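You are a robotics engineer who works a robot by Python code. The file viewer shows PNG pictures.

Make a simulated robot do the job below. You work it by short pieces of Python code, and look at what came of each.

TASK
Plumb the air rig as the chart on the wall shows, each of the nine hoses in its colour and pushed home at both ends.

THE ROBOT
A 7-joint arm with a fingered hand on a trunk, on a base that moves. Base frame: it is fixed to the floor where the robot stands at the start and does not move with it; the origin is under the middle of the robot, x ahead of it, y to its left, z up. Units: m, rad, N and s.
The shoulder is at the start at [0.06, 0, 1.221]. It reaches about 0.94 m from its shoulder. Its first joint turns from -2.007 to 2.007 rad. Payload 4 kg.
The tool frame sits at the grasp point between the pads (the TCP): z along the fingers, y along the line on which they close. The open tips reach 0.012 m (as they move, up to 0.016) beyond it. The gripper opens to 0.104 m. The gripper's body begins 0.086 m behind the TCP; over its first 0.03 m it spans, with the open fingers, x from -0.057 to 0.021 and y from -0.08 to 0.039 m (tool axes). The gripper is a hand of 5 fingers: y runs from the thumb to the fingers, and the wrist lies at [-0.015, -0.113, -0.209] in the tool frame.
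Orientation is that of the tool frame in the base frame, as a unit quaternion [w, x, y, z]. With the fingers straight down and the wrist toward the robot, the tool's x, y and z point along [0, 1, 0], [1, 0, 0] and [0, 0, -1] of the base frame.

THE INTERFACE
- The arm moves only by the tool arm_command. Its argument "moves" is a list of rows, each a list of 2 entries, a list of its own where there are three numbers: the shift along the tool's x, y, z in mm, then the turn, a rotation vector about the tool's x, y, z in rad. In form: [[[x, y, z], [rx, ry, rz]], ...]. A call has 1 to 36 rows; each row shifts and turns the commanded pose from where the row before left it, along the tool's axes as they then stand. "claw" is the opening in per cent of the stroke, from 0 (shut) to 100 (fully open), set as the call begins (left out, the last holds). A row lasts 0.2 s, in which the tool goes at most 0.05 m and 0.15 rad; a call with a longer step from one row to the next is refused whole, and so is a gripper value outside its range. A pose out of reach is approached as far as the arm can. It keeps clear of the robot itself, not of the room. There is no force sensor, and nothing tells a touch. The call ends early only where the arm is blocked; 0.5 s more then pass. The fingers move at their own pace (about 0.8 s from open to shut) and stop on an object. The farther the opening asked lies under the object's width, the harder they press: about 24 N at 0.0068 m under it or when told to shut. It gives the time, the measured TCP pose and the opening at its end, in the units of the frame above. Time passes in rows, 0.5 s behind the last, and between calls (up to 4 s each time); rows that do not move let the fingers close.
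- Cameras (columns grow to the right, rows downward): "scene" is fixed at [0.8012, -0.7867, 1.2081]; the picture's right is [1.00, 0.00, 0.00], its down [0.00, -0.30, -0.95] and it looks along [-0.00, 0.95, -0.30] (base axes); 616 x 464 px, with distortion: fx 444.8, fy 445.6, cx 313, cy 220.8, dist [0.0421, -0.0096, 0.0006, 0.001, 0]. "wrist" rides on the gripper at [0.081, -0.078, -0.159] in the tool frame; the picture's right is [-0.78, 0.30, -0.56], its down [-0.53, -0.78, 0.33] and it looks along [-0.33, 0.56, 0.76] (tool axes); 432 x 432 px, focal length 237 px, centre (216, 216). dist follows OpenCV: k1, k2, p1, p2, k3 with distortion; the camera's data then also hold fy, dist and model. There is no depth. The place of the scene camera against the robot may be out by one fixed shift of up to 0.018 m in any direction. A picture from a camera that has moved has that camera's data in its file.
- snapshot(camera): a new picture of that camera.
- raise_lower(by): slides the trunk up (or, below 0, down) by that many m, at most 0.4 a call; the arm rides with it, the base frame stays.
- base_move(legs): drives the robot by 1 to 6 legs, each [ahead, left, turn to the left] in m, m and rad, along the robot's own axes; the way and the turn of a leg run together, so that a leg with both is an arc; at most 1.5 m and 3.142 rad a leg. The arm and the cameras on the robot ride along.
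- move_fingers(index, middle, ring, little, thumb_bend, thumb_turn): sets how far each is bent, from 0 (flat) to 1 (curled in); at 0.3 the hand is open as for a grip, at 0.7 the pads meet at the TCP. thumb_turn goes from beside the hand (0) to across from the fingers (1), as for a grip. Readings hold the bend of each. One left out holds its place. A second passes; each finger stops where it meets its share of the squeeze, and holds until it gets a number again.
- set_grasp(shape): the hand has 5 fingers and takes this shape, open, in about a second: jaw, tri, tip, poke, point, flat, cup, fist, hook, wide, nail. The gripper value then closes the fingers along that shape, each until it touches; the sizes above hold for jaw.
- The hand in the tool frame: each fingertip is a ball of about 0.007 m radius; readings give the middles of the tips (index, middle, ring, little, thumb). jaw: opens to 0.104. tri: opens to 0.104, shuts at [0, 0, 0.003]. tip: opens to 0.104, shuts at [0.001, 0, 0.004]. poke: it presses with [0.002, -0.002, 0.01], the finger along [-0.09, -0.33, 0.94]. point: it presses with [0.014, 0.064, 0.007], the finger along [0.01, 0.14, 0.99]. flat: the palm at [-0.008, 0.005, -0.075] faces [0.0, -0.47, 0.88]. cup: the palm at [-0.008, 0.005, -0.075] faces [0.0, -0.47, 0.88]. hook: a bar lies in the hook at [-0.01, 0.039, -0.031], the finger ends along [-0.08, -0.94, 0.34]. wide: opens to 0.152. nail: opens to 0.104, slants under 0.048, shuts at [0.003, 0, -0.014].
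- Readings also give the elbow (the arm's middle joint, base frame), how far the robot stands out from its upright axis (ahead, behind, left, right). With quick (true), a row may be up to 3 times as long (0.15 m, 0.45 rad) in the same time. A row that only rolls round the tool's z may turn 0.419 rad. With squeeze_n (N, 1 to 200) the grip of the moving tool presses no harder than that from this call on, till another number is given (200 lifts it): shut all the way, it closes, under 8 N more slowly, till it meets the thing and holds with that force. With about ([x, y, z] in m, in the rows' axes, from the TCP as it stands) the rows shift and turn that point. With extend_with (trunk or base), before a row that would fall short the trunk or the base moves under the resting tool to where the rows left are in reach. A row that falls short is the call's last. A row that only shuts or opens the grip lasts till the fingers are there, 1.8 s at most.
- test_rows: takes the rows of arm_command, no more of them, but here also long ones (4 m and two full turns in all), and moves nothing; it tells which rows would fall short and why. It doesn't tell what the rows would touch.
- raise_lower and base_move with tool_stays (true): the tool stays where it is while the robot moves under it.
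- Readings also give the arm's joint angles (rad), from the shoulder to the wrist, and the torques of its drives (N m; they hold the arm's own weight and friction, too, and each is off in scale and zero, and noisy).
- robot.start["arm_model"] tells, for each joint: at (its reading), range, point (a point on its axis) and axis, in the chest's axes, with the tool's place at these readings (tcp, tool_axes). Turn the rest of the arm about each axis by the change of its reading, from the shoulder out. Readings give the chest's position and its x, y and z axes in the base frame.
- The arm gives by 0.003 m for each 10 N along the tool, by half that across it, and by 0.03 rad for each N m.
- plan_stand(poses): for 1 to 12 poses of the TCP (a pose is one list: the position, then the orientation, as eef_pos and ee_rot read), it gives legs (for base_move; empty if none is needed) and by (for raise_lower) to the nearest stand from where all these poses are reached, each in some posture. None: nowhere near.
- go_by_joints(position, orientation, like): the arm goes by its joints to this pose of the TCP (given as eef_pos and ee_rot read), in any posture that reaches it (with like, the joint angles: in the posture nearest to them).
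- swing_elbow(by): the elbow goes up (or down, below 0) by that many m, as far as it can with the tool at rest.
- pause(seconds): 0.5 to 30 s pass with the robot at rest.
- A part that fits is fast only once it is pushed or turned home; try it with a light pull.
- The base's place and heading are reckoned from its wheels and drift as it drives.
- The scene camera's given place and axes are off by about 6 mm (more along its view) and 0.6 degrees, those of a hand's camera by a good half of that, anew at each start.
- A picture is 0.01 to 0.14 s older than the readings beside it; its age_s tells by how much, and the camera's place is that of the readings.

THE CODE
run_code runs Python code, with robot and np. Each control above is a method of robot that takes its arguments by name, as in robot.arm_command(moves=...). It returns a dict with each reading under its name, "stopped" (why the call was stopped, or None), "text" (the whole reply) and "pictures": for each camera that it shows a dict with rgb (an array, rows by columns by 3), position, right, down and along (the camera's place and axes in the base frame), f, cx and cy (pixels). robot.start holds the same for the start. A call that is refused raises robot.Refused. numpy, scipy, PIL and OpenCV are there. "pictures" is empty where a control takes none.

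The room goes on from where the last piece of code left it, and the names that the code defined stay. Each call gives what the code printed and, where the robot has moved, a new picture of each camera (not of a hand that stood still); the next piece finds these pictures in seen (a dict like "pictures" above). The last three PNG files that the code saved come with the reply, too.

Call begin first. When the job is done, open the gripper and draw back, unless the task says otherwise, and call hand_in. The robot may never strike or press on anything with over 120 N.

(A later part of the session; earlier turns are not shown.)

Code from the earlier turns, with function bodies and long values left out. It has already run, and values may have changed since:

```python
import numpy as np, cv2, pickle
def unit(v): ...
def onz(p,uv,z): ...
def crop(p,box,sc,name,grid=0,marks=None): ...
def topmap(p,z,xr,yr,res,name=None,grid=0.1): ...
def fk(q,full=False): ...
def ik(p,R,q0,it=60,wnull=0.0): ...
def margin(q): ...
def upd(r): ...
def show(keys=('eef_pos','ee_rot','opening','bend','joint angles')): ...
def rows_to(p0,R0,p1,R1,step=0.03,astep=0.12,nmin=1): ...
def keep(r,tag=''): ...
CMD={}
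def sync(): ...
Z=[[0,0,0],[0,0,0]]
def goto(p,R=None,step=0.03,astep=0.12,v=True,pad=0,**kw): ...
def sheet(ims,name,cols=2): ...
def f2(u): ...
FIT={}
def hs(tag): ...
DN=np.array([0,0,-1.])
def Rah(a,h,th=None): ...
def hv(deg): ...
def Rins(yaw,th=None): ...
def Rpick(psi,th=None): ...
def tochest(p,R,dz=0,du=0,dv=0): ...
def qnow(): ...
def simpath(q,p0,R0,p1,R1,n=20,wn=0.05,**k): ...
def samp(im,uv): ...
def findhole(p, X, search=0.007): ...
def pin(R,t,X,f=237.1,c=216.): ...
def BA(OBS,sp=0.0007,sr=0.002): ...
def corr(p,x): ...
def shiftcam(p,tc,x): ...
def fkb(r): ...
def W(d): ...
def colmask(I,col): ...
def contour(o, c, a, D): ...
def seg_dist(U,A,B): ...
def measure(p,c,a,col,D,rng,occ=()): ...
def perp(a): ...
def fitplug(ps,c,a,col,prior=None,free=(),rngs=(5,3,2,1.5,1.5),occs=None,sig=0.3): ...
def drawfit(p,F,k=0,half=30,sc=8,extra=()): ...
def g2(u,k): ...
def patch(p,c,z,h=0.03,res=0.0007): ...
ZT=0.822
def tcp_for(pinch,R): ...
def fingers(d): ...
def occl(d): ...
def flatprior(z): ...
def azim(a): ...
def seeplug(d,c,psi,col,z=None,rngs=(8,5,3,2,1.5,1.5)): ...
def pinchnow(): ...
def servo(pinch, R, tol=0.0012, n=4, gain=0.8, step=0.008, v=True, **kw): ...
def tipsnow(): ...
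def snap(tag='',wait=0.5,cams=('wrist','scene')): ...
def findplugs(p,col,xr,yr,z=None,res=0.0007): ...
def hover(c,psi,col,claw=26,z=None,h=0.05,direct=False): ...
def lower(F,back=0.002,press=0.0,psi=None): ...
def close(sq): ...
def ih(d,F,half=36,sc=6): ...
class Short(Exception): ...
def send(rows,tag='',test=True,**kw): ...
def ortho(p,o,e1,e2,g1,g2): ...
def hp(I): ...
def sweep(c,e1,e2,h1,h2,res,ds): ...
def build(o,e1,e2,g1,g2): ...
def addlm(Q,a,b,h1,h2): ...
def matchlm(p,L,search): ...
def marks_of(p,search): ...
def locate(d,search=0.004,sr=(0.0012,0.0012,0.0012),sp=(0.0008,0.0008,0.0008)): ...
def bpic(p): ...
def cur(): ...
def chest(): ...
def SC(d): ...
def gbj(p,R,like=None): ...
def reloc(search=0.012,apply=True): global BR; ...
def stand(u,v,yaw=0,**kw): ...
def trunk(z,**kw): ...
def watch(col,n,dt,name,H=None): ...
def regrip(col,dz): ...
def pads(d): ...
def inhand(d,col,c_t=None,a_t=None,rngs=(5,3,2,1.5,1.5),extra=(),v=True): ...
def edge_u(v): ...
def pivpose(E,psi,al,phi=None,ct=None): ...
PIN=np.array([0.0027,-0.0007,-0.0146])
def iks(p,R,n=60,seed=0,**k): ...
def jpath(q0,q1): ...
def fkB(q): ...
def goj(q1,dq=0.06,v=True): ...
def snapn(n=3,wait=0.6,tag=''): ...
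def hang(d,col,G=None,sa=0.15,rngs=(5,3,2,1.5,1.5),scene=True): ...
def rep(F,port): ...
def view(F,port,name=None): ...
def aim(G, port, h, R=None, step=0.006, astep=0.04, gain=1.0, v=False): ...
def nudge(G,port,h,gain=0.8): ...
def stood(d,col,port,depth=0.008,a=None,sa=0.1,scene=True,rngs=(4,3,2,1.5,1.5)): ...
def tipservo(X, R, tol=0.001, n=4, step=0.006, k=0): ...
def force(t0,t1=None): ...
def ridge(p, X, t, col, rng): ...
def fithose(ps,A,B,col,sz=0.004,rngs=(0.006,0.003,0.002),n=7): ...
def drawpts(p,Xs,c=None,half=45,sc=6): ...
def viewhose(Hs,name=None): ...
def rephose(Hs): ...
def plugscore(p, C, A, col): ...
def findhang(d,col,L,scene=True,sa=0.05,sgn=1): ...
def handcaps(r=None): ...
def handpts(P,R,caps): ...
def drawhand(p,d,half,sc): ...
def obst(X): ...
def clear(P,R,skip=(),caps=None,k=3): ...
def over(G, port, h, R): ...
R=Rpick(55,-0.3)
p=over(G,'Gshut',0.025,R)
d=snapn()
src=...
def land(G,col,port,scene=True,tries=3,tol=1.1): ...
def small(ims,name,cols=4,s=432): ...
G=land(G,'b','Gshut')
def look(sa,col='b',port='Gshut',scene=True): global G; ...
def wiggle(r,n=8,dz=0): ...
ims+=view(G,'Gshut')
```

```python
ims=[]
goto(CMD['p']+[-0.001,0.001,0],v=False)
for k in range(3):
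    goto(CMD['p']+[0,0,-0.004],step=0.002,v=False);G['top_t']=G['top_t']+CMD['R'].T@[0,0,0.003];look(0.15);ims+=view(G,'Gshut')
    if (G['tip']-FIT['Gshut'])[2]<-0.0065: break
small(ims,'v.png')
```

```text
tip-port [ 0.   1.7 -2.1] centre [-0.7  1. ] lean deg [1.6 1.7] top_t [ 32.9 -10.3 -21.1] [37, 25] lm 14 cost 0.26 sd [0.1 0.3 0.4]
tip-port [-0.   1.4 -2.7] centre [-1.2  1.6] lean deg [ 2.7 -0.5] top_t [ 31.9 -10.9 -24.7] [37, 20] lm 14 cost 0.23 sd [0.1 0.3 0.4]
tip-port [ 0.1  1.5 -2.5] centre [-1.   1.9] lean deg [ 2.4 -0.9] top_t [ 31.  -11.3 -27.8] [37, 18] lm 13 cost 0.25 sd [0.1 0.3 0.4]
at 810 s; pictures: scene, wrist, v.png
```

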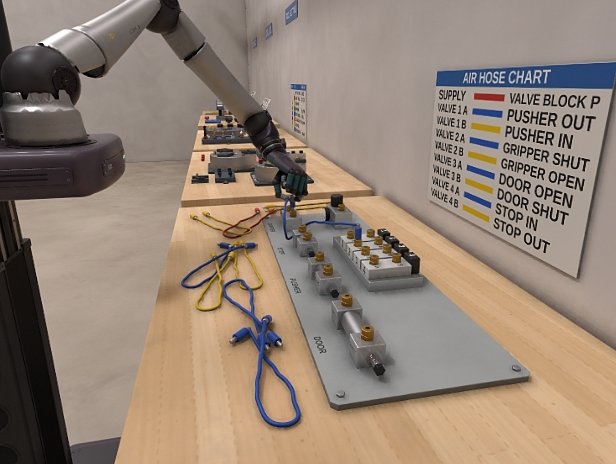

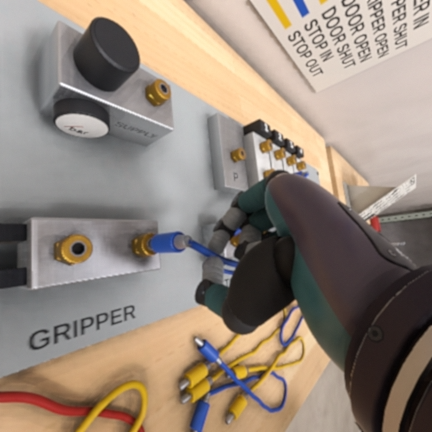

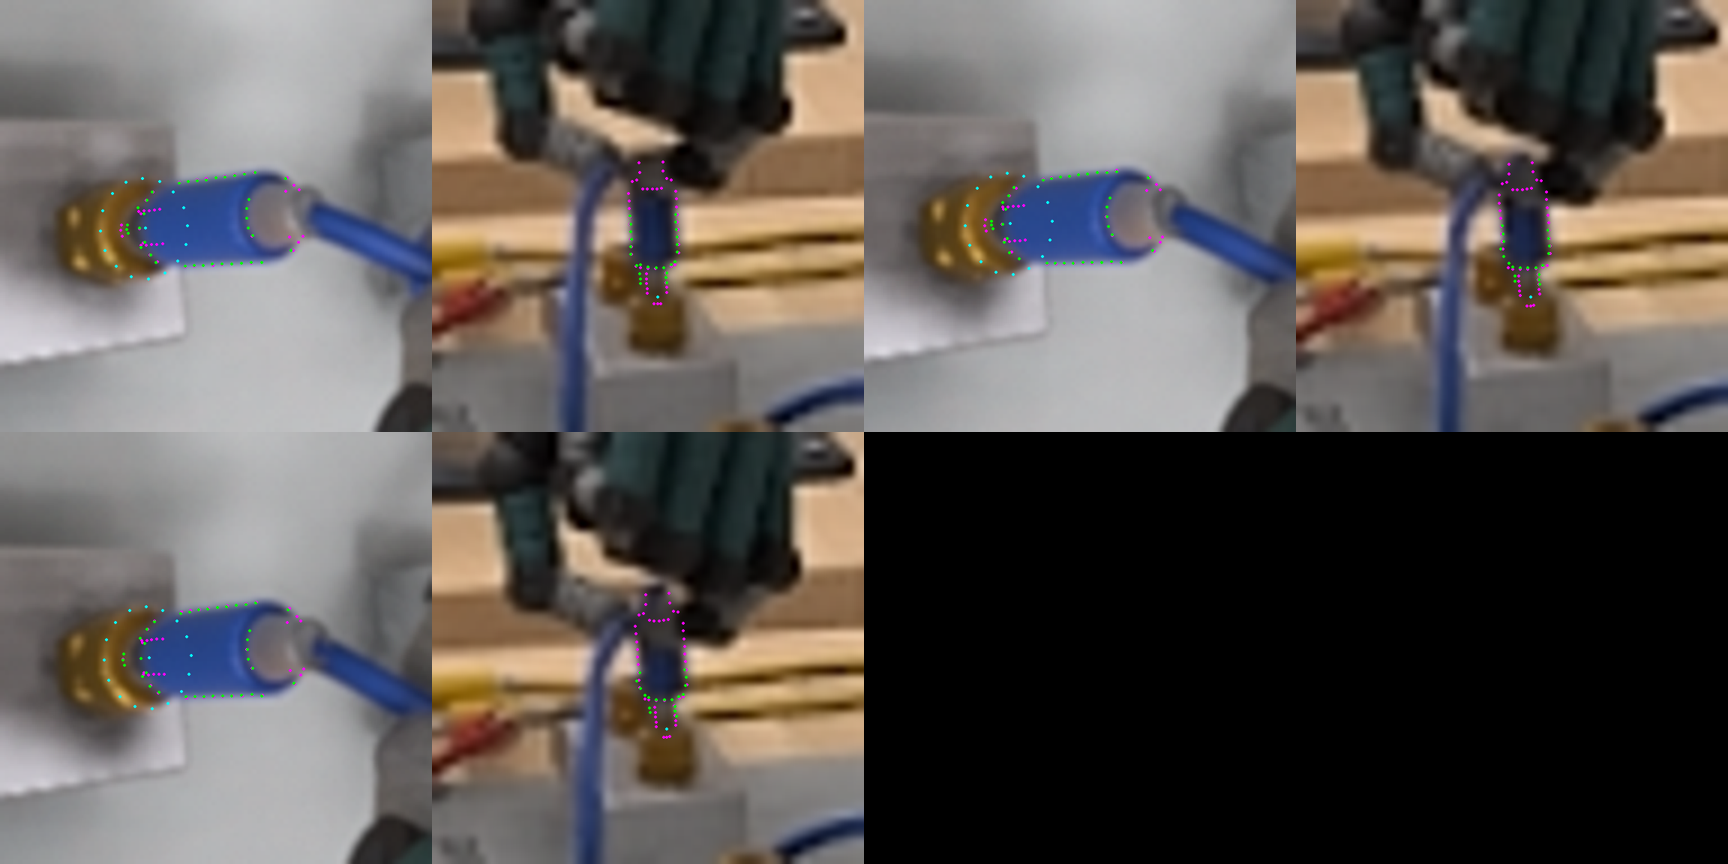

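```python
goto(CMD['p']+[0,0,0.045],step=0.005,v=False)
d=snapn(2);G=findhang(d,'b',0.032);rep(G,'Gshut')
R=Rpick(15,-0.2);J=np.array([0.80,0.165,0.832])
p=J+[0,0,0.0472+0.003]-R@G['top_t'];print('pinch',p+R@PIN,clear(p,R))
goto([p[0],p[1],CMD['p'][2]],R,step=0.008,astep=0.06,v=False)
goto(p,R,step=0.006,v=False)
d=snap();G=hang(d,'b',G,sa=0.05);print(G['tip'],G['top_t'])
pin=pinchnow();tgt=np.array([pin[0]-0.04,pin[1]-0.04*np.tan(np.radians(15)),0.841]);print(tgt,clear(tcp_for(tgt,R),R))
crop(d['scene'],(220,160,400,300),5,'v.png')
```

```text
tip-port [-2.1  1.4 33.2] centre [-2.1  1.1] lean deg [-0.1  0.7] top_t [ 33.5 -10.3 -18.8] [35, 26] lm 17 cost 0.13 sd [0.1 0.3 0.3]
pinch [0.7725 0.1477 0.8842] [(15.0, 'fitSin'), (17.6, 'blkSin'), (24.7, 'tubeGopen')]
[0.801  0.1654 0.8331] [ 0.0346 -0.011  -0.019 ]
[0.732  0.1384 0.841 ] [(-0.1, 'plate'), (9.9, 'bench'), (23.7, 'blkSin')]
at 821 s; pictures: scene, wrist, v.png
```

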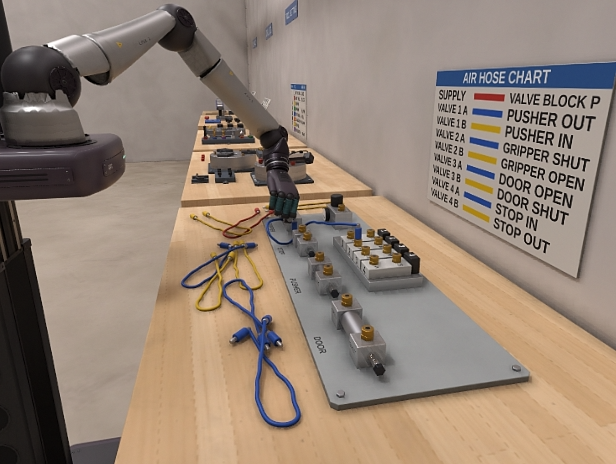

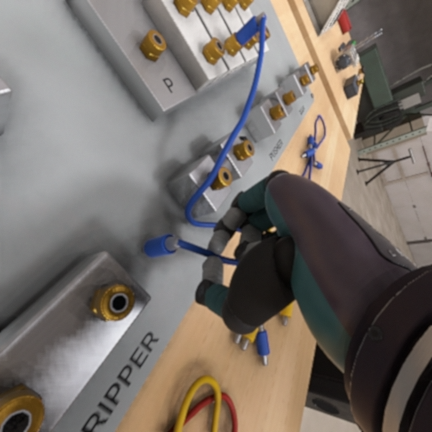

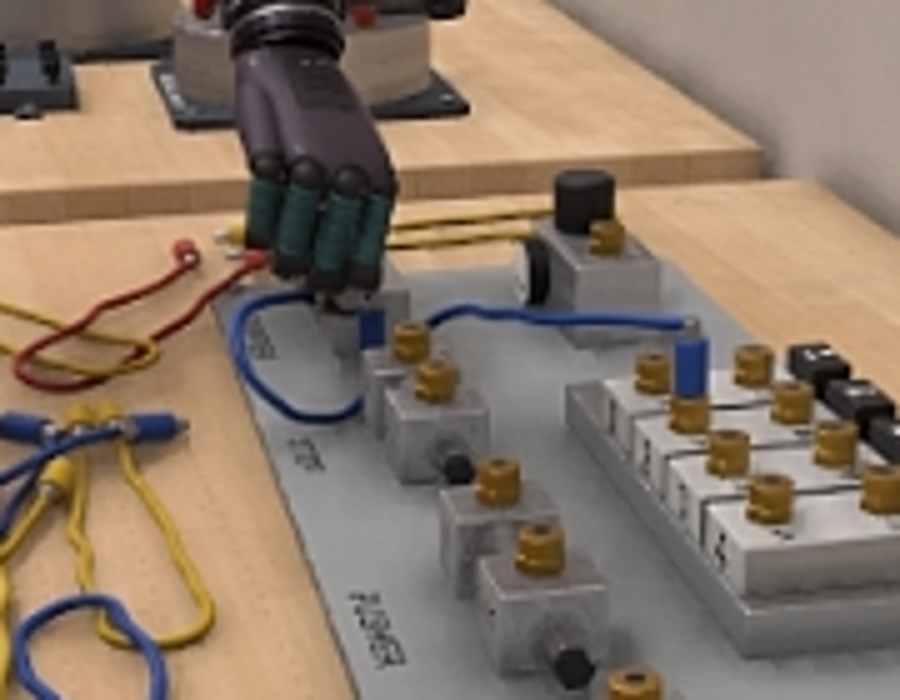

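```python
R=Rpick(10,-0.2)
for pt in([0.762,0.149,0.877],[0.748,0.152,0.860],[0.745,0.156,0.842]):
    goto(tcp_for(pt,R),R,step=0.005,v=False)
d=snap();print(pinchnow(),clear(*cur()))
sheet([drawpts(W(d),[pinchnow()],half=90,sc=4),crop(d['scene'],(220,160,400,340),4,None)],'v.png')
```

```text
[0.7458 0.1557 0.8404] [(-0.7, 'plate'), (9.3, 'bench'), (17.7, 'blkSin')]
at 826 s; pictures: scene, wrist, v.png
```

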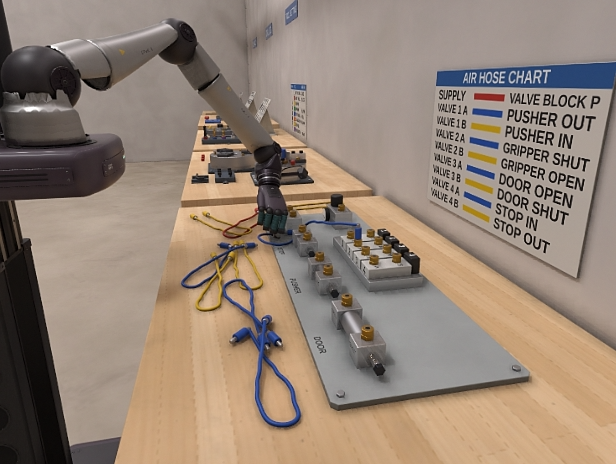

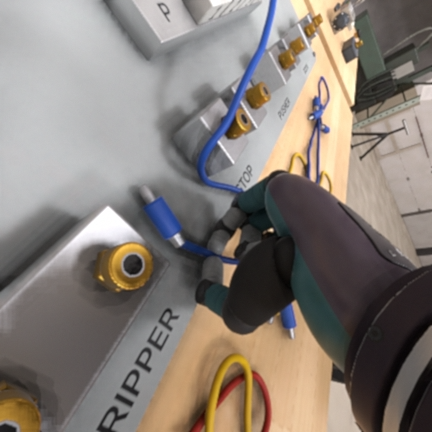

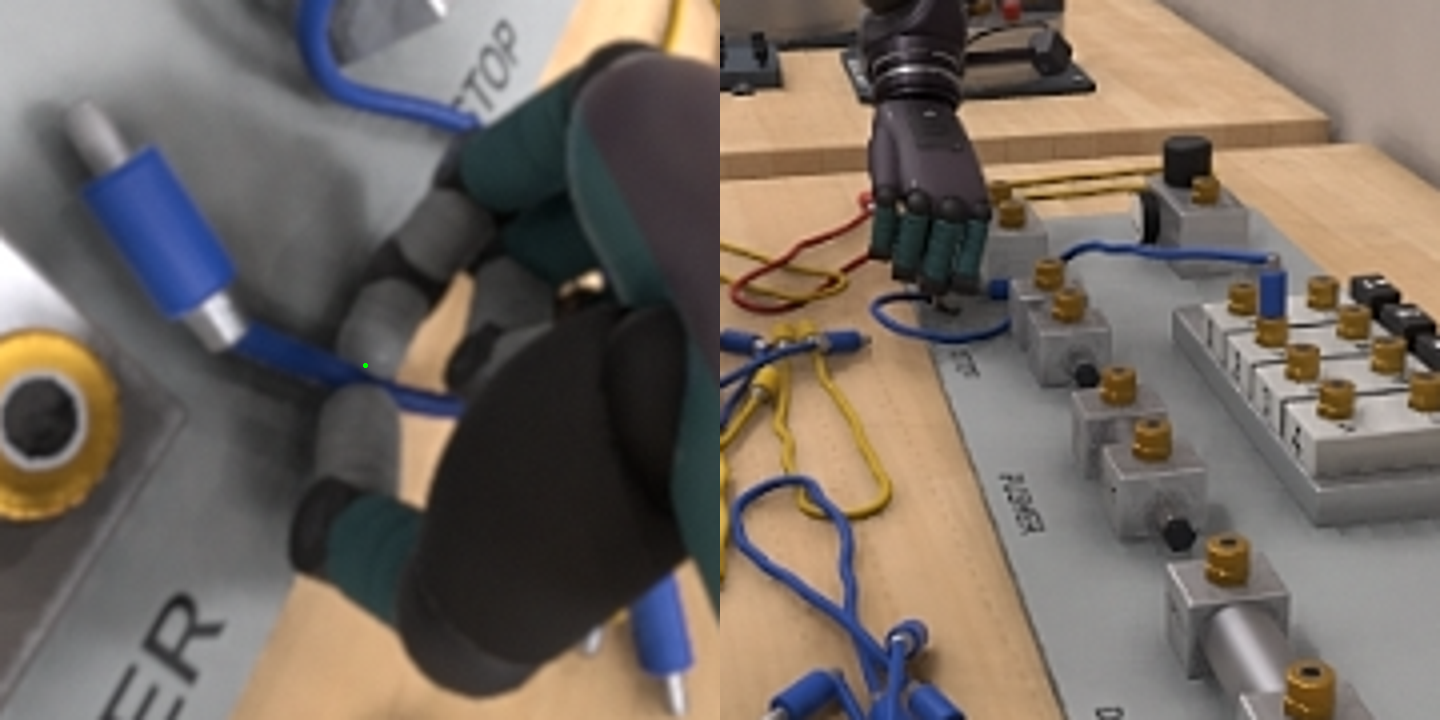

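```python
send([Z]*5,claw=16)
goto(CMD['p']+[0,0,0.014],step=0.004,v=False)
d=snap();c=onz(W(d),(162,218),0.8394)
F=fitplug([W(d)],c,hv(-15),'b',prior=flatprior(0.8394),rngs=(8,5,3,2,1.5,1.5));print(F['c'],azim(F['a']),F['n'],F['cost'])
top=F['c']-0.022*F['a'];print(top,pinchnow())
sheet([drawfit(W(d),F,half=60,sc=6,extra=[top,pinchnow()]),crop(d['scene'],(220,160,400,340),4,None)],'v.png')
```

```text
[0.7905 0.1597 0.8394] -14.999999999999998 [0] 0.0
[0.7692 0.1654 0.8394] [0.7455 0.1544 0.8538]
at 830 s; pictures: scene, wrist, v.png
```

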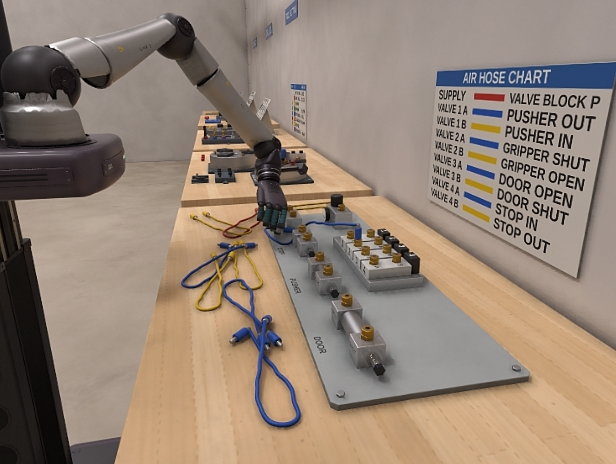

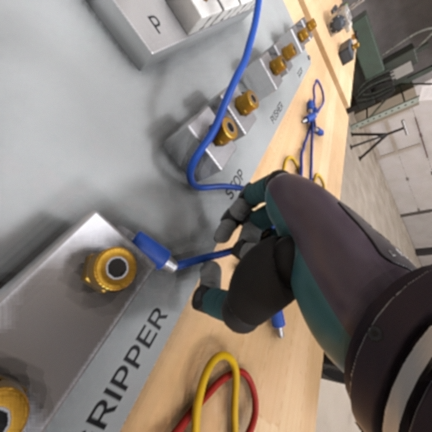

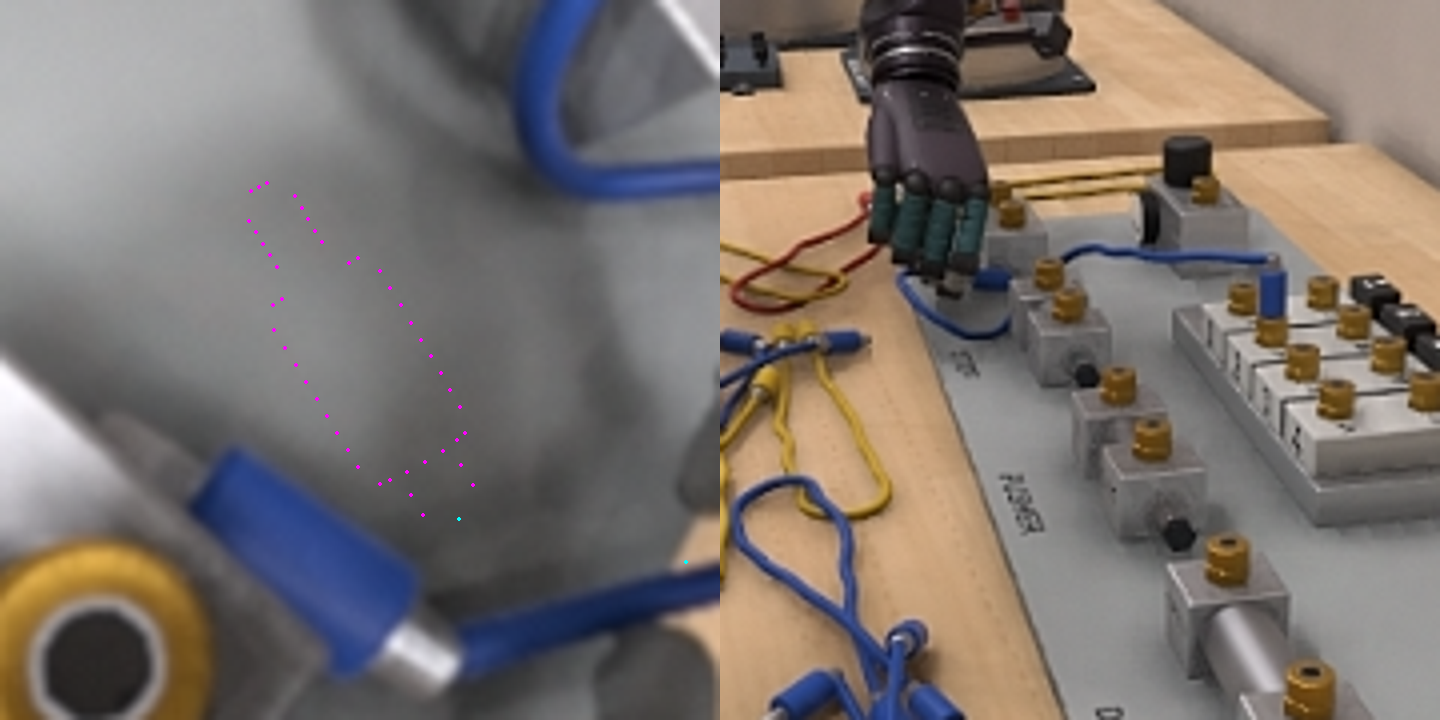

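```python
da=d
R=Rpick(30,-0.1);goto(tcp_for([0.74,0.165,0.885],R),R,step=0.008,v=False)
d=snap();c=onz(W(da),(152,251),0.8394)
F=fitplug([W(d),W(da)],c,hv(10),'b',prior=flatprior(0.8394),rngs=(8,5,3,2,1.5,1.5));print(F['c'],azim(F['a']),F['n'],F['cost'])
top=F['c']-0.022*F['a'];print(top)
A=onz(W(da),(184,264),0.8394);B=onz(W(da),(206,258),0.8394)
Hs=fithose([W(d),W(da),SC(d)],A,B,'b');rephose(Hs);print(Hs['A'],Hs['B'])
sheet([drawfit(W(d),F,half=45,sc=5,extra=[top,Hs['A'],Hs['B']])]+viewhose(Hs),'v.png',4)
t=unit(Hs['A']-Hs['B']);g=Hs['A']+t*(np.dot(top-Hs['A'],t)-0.012);print(g)
for ps_ in(15,30,45,60):
    R=Rpick(ps_,-0.15);print(ps_,clear(tcp_for(g,R),R,k=4))
```

```text
[0.7835 0.1844 0.8393] 8.944100010287299 [1, 26] 0.3251316221380114
[0.7617 0.181  0.8396]
hose mid [0.7477 0.1645 0.8394] h 17.4 psi(to plug) 50.0 rise -0.0 [0, 7, 0] cost 0.08
[0.7552 0.1735 0.8394] [0.7402 0.1556 0.8394]
[0.7539 0.1719 0.8394]
15 [(0.2, 'plate'), (10.2, 'bench'), (11.6, 'blkSin'), (22.8, 'tubeGopen')]
30 [(0.2, 'plate'), (10.2, 'bench'), (13.7, 'tubeGopen'), (14.0, 'blkSin')]
45 [(0.2, 'plate'), (4.5, 'tubeGopen'), (10.2, 'bench'), (23.6, 'blkSin')]
60 [(-5.2, 'tubeGopen'), (0.2, 'plate'), (10.2, 'bench'), (28.0, 'blkGshut')]
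at 832 s; pictures: scene, wrist, v.png
```

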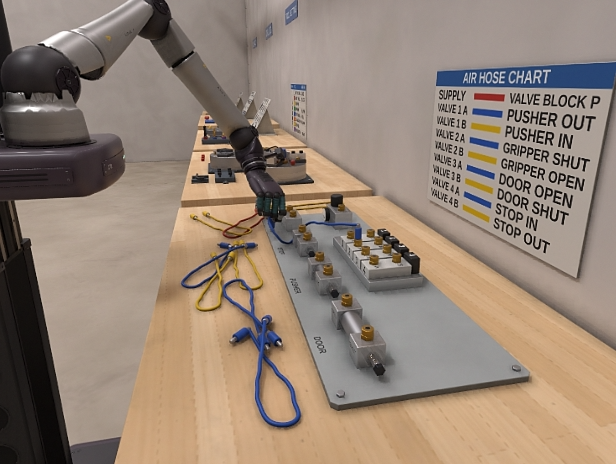

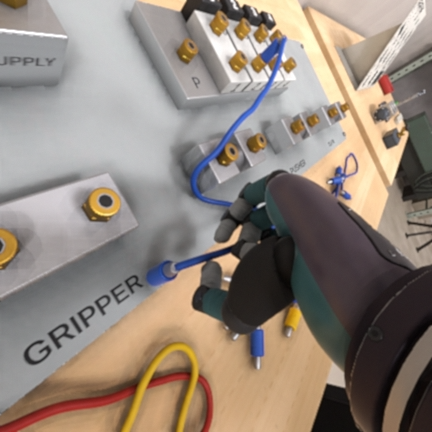

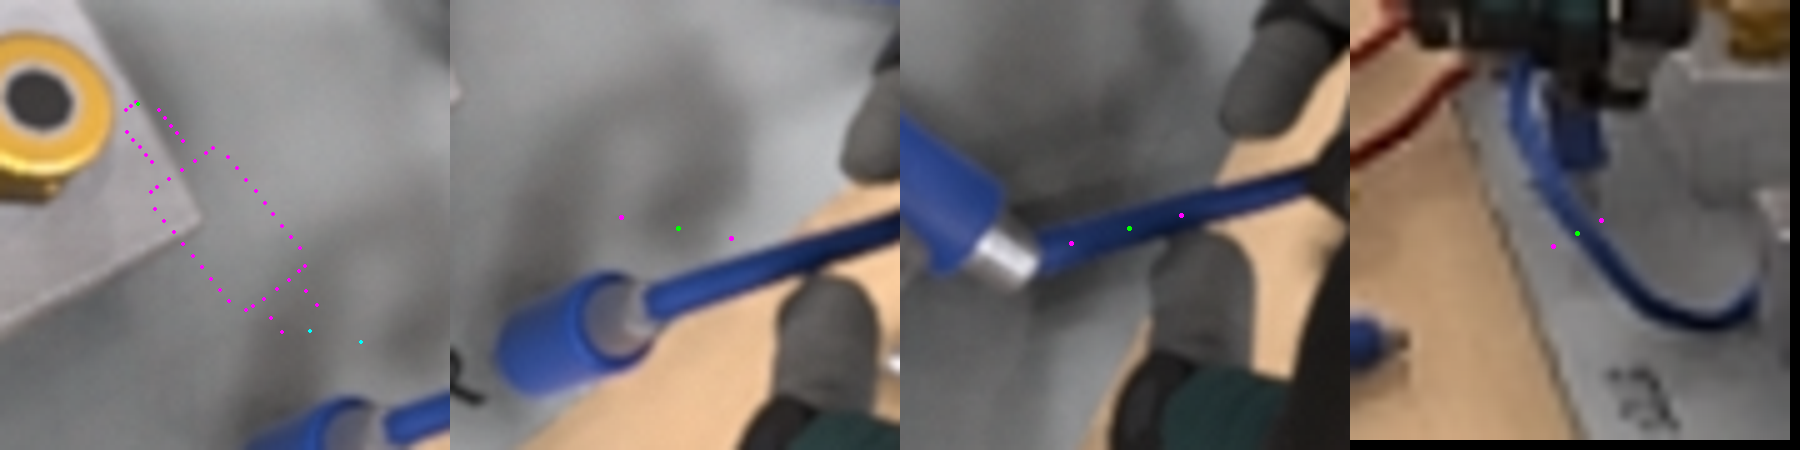

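```python
d=snapn(2)
P,R=d['tool'];best=None
for z in np.arange(0.855,0.90,0.005):
    c=onz(W(d),(160,274),z);F=fitplug([W(d)],c,DN,'b',prior=lambda c,a:a[:2]/0.3,rngs=(5,3,2,1.5))
    print(round(z,3),F['c'],F['a'].round(2),F['tip'],F['n'],round(F['cost'],2))
i_,t_=fingers(d);print(i_,t_)
sheet([drawpts(W(d),[pinchnow(),i_,t_],c=pinchnow()+R@[0.015,0,0],half=60,sc=6),crop(d['scene'],(245,195,317,267),10,None)],'v.png')
```

```text
0.855 [0.7477 0.1969 0.8521] [ 0.07  0.01 -1.  ] [0.7495 0.1971 0.827 ] [26] 0.11
0.86 [0.7477 0.1971 0.8524] [ 0.08  0.02 -1.  ] [0.7496 0.1975 0.8273] [26] 0.12
0.865 [0.7475 0.1966 0.8515] [ 0.07  0.01 -1.  ] [0.7493 0.1969 0.8264] [27] 0.13
0.87 [0.7477 0.197  0.8525] [ 0.08  0.01 -1.  ] [0.7497 0.1972 0.8273] [26] 0.12
0.875 [0.7476 0.1968 0.8519] [ 0.08  0.01 -1.  ] [0.7496 0.1971 0.8268] [26] 0.12
0.88 [0.7476 0.1969 0.852 ] [ 0.07  0.01 -1.  ] [0.7493 0.1972 0.8268] [25] 0.12
0.885 [0.7477 0.1971 0.8526] [ 0.08  0.01 -1.  ] [0.7496 0.1973 0.8274] [26] 0.11
0.89 [0.7478 0.1975 0.8533] [ 0.07  0.01 -1.  ] [0.7497 0.1979 0.8281] [22] 0.16
0.895 [0.7479 0.1978 0.8538] [ 0.06  0.02 -1.  ] [0.7493 0.1984 0.8286] [21] 0.1
0.9 [0.7477 0.197  0.8525] [ 0.08  0.01 -1.  ] [0.7496 0.1972 0.8273] [26] 0.12
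[0.7477 0.1507 0.8824] [0.7321 0.1783 0.8834]
at 835 s; pictures: scene, wrist, v.png
```

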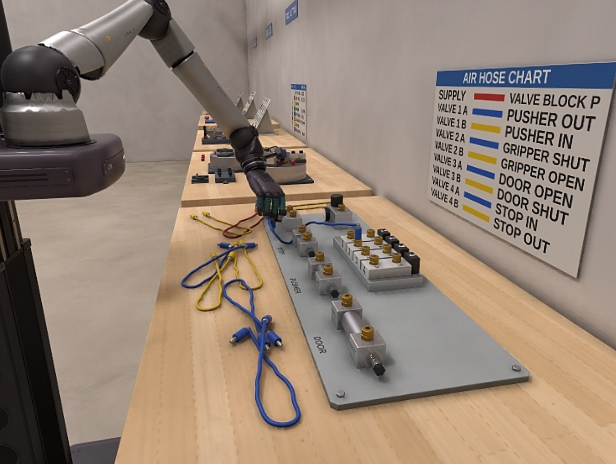

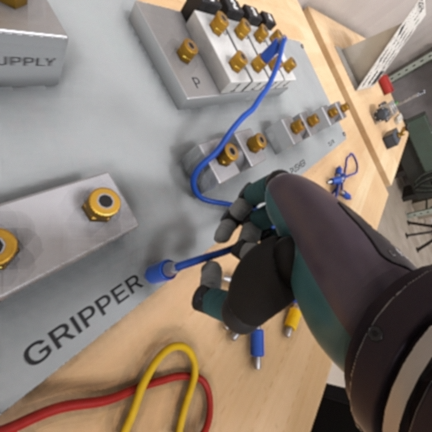

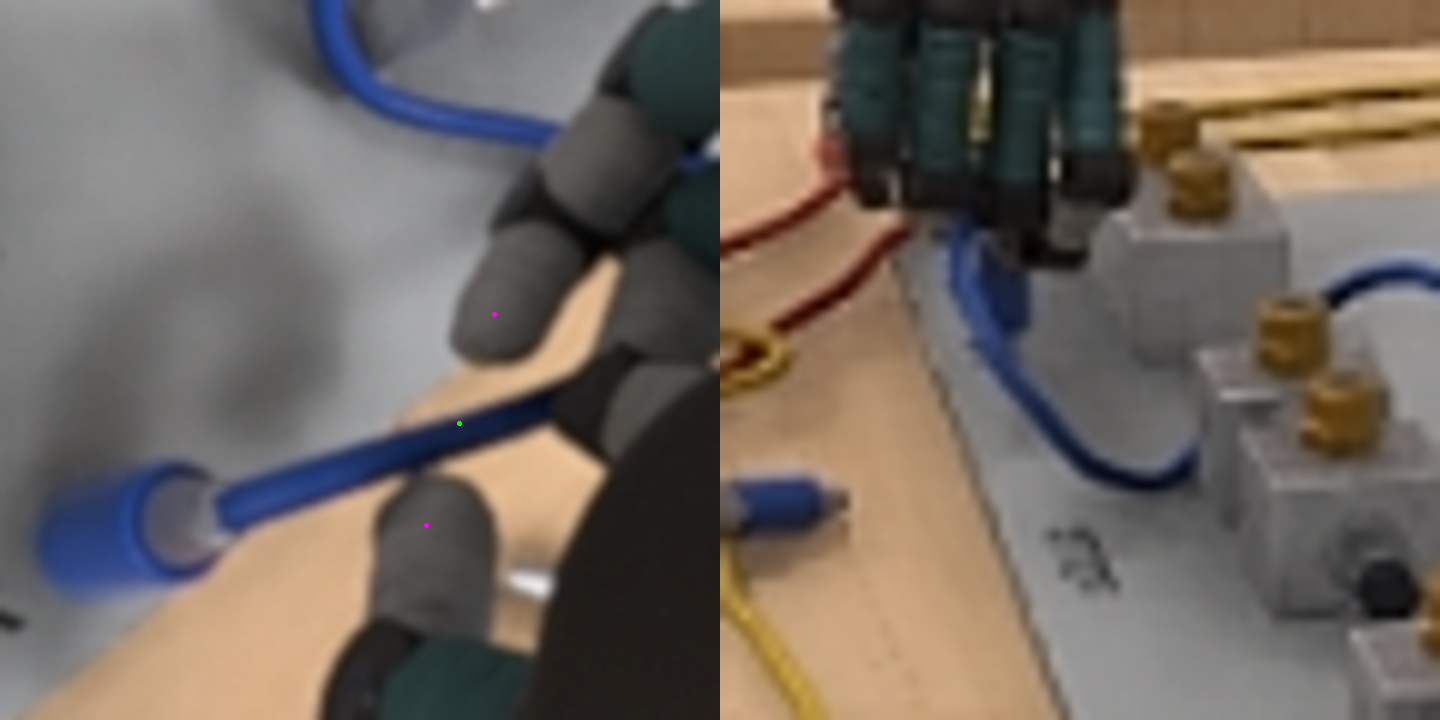

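```python
da=d
goto(CMD['p']+[0,0,0.025],step=0.006,v=False)
d=snapn(2)
F=fitplug([W(d),SC(d)],[0.7485,0.2,0.857],DN,'b',prior=lambda c,a:a[:2]/0.3,rngs=(8,5,3,2,1.5));print(F['c'],F['a'],F['tip'],F['n'],F['cost'])
sheet([drawfit(W(d),F,half=60,sc=6),drawfit(SC(d),F,1,half=36,sc=10)],'v.png')
```

```text
[0.772  0.3816 0.8081] [ 0.4165  0.0131 -0.909 ] [0.7825 0.3819 0.7852] [0, 27] 1.1337721159526661
at 839 s; pictures: scene, wrist, v.png
```

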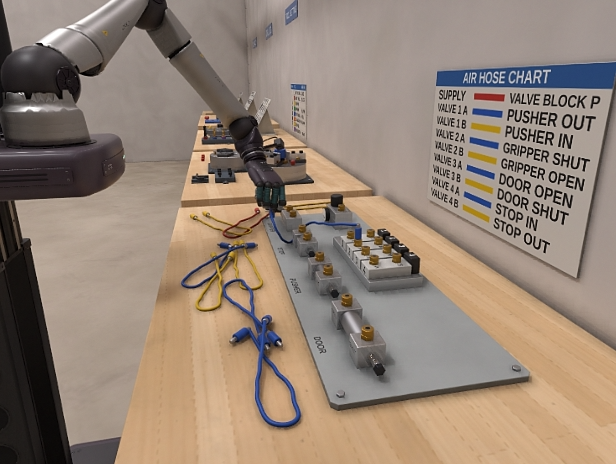

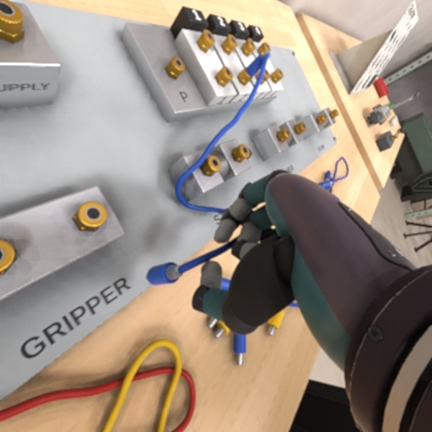

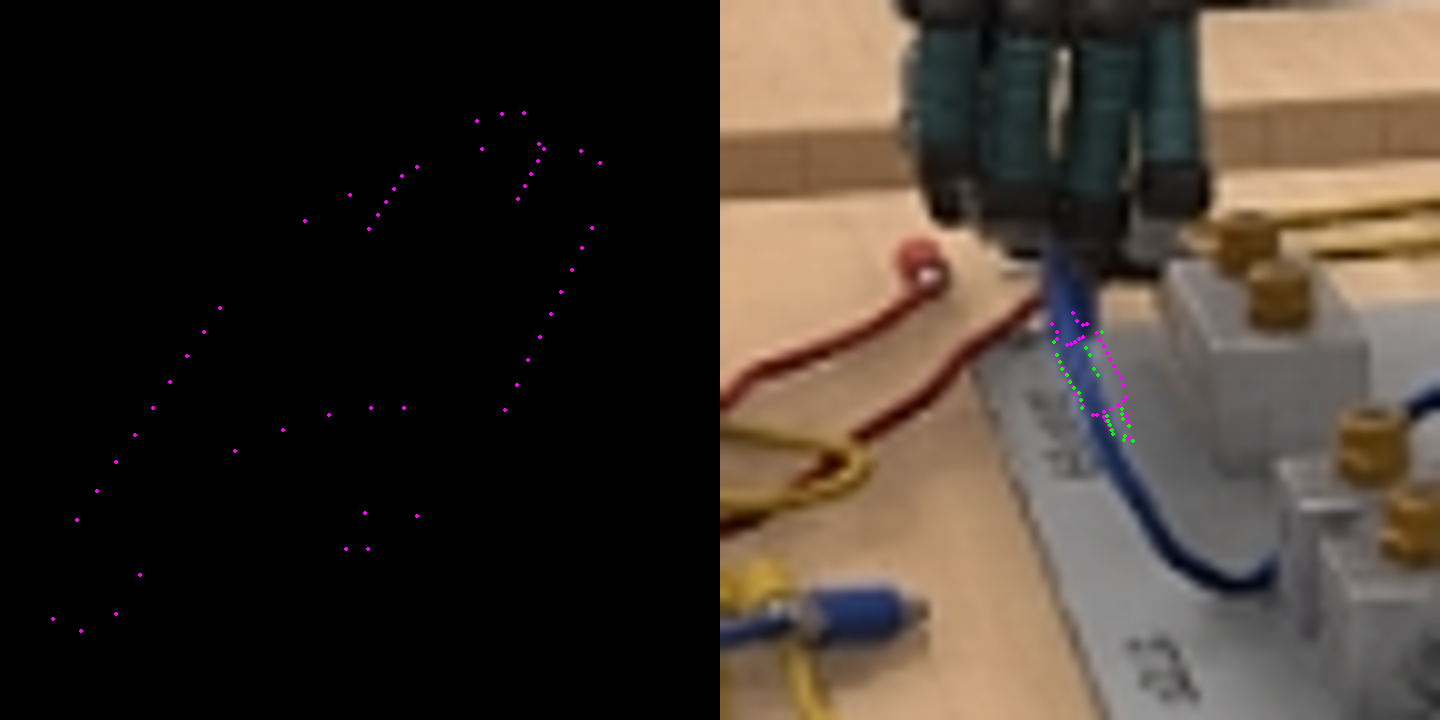

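```python
ims=[];ds=[]
for k in range(2):
    goto(CMD['p']+[0,0,0.03],step=0.006,v=False)
    d=snapn(2);ds.append(d);ims+=[drawpts(W(d),[pinchnow()],half=80,sc=4),crop(d['scene'],(235,165,315,245),8,None)]
sheet(ims,'v.png')
```

```text
at 844 s; pictures: scene, wrist, v.png
```

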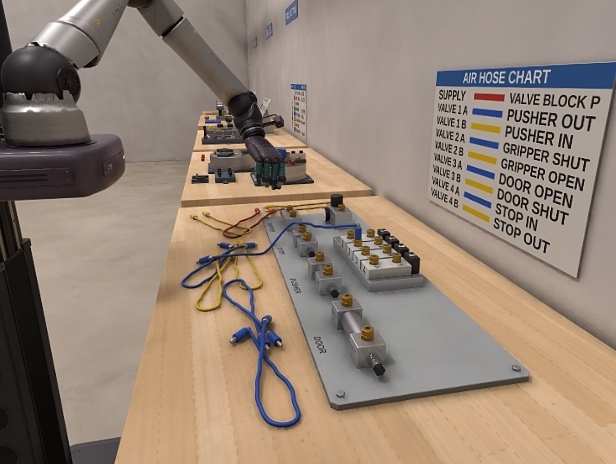

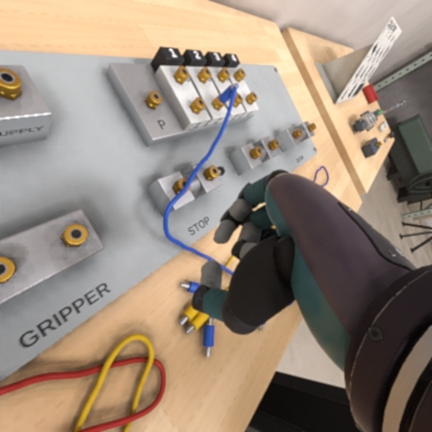

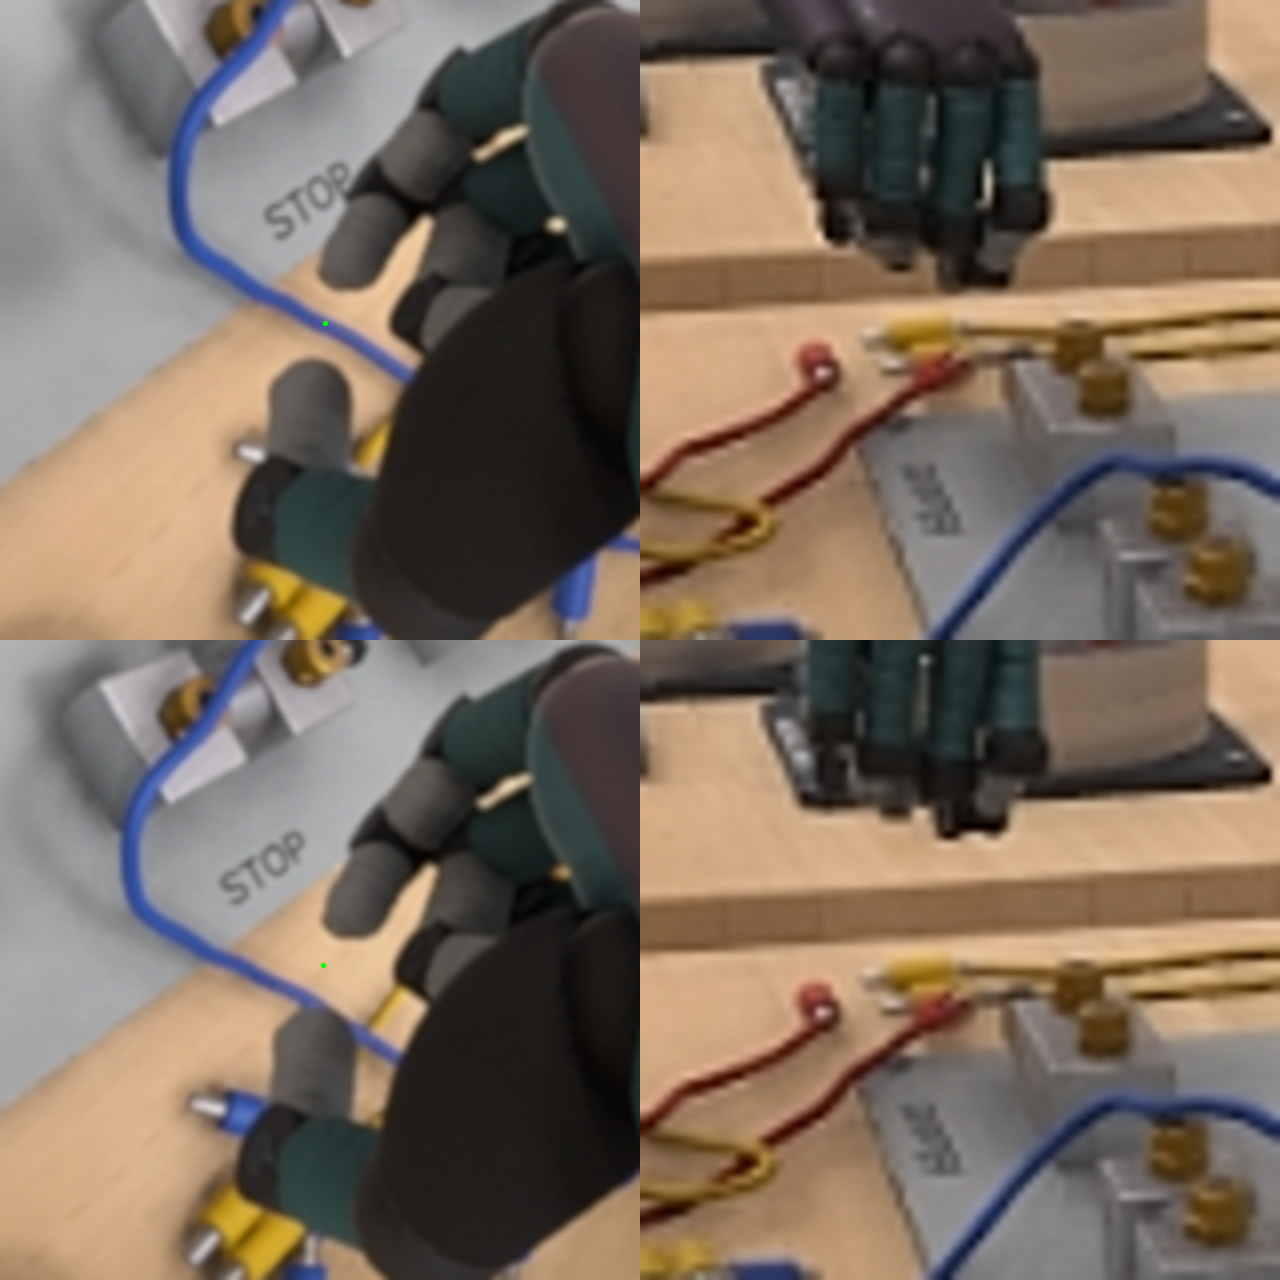

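```python
R=Rpick(100,0);goto([0.66,-0.04,0.99],R)
d0=snap();goto([0.67,0.02,0.95],R)
d=snap();topmap(W(d),ZT+0.006,(0.47,0.85),(-0.15,0.3),0.00045,'t.png',grid=0.05)
crop(d['scene'],(170,220,290,320),8,'s.png')
```

```text
goto [ 0.66 -0.04  0.99] err [ 1.6  1.3 -1.9] [-0.003  0.    -0.004] q [-1.    0.97 -1.21  2.49 -0.92 -1.    1.17] open 0.0169
goto [0.67 0.02 0.95] err [ 0.1  0.1 -1. ] [-0.004  0.002 -0.005] q [-1.15  1.06 -1.03  2.43 -0.68 -0.88  1.24] open 0.0169
at 849 s; pictures: scene, wrist, t.png, s.png
```

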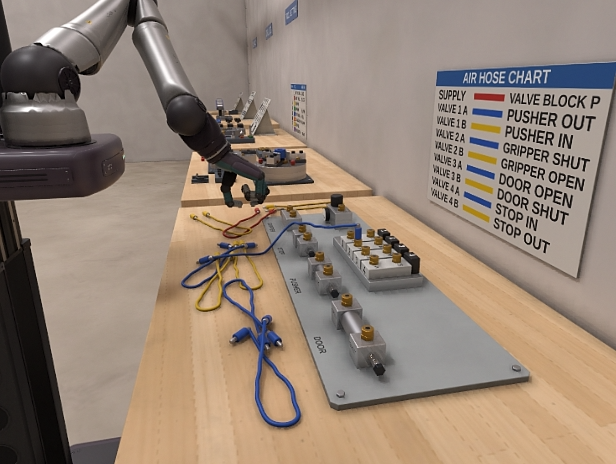

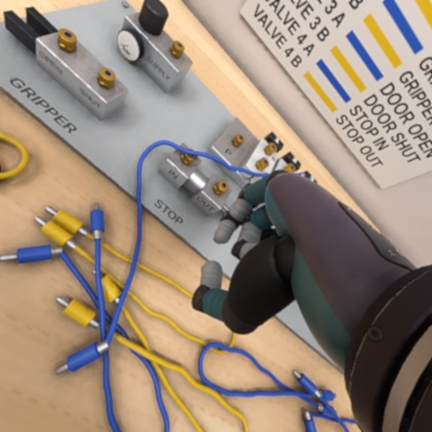

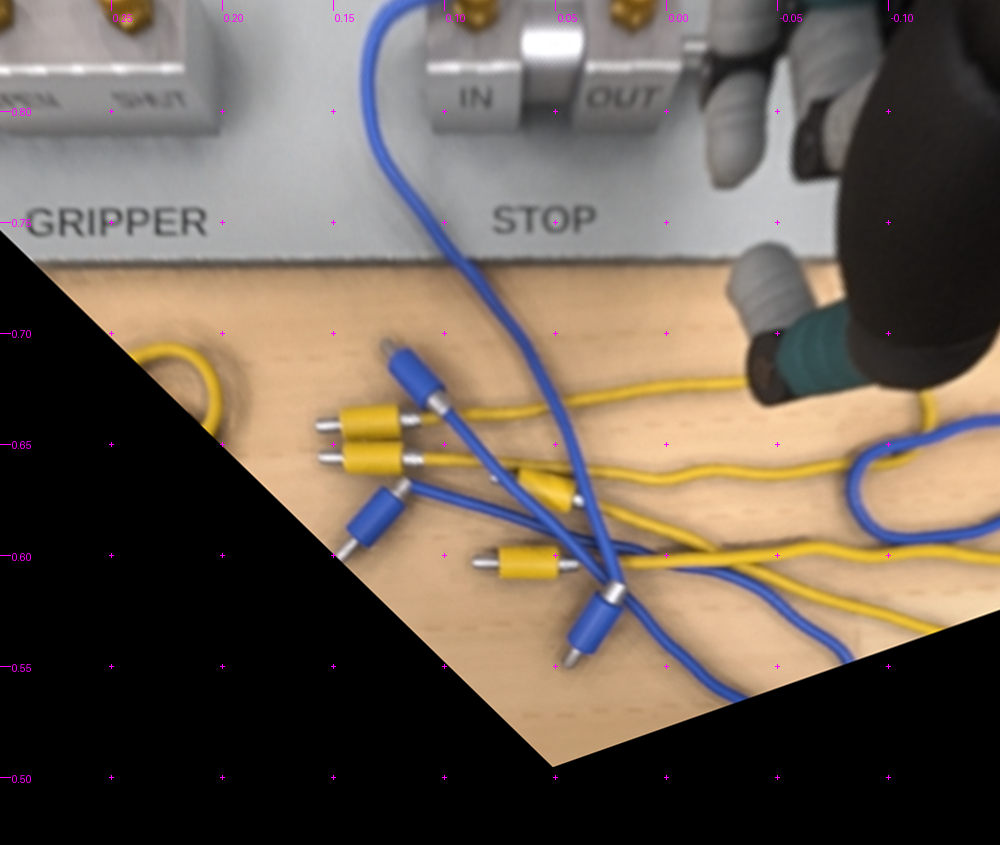

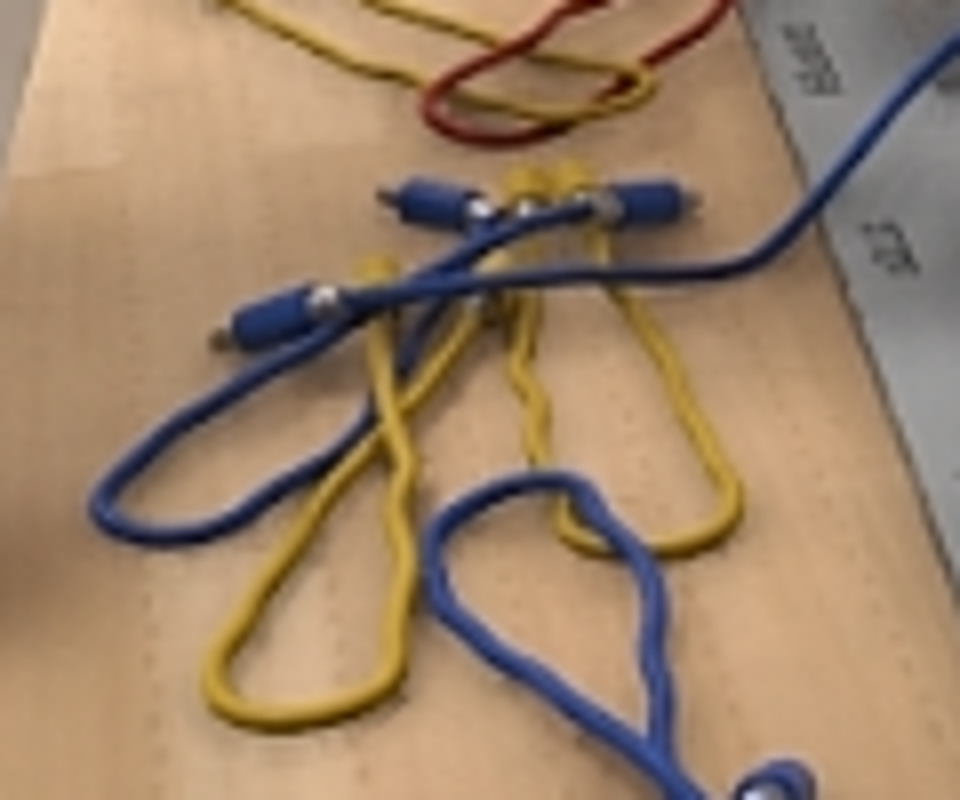

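```python
d1=d
R=Rpick(165,-0.1);goto(tcp_for([0.645,0.02,0.92],R),R)
d=snap();ps=[W(d),W(d1),W(d0),SC(d1)]
c=onz(W(d1),(82,357),0.834)
F=fitplug([W(d),W(d1),SC(d1)],c,unit([-0.83,0.5,-0.25]),'b',rngs=(6,4,3,2,1.5));top=F['c']-0.022*F['a'];print(F['c'],F['a'],top,F['n'],F['cost'])
Hs=fithose([W(d),W(d1),SC(d1)],onz(W(d1),(116,318),0.841),onz(W(d1),(126,292),0.841),'b');rephose(Hs);print(Hs['A'],Hs['B'])
H2=fithose([W(d),W(d1),SC(d1)],onz(W(d1),(100,290),0.84),onz(W(d1),(98,262),0.84),'b');rephose(H2);print(H2['A'],H2['B'])
Xs=[top,Hs['A'],Hs['B'],H2['A'],H2['B']]
sheet([drawpts(W(d),Xs,half=80,sc=4),drawpts(W(d1),Xs,half=80,sc=4),drawpts(SC(d1),Xs,half=32,sc=10)],'v.png',3)
```

```text
goto [0.6492 0.0196 0.9057] err [ 0.3 -1.  -1.1] [ 0.004 -0.001 -0.006] q [-0.88  1.41 -1.09  2.24 -1.03 -1.66  0.37] open 0.0169
[0.5708 0.0333 0.8345] [-0.8176  0.4566 -0.3508] [0.5888 0.0233 0.8423] [41, 43, 38] 0.872083884549246
hose mid [0.6213 0.0363 0.8395] h 17.5 psi(to plug) -162.1 rise 4.7 [7, 7, 7] cost 0.94
[0.6088 0.0323 0.8405] [0.6337 0.0403 0.8384]
hose mid [0.6315 0.072  0.8393] h 17.3 psi(to plug) -135.6 rise -6.2 [7, 7, 7] cost 0.75
[0.6213 0.062  0.8377] [0.6416 0.0819 0.8408]
at 851 s; pictures: scene, wrist, v.png
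```

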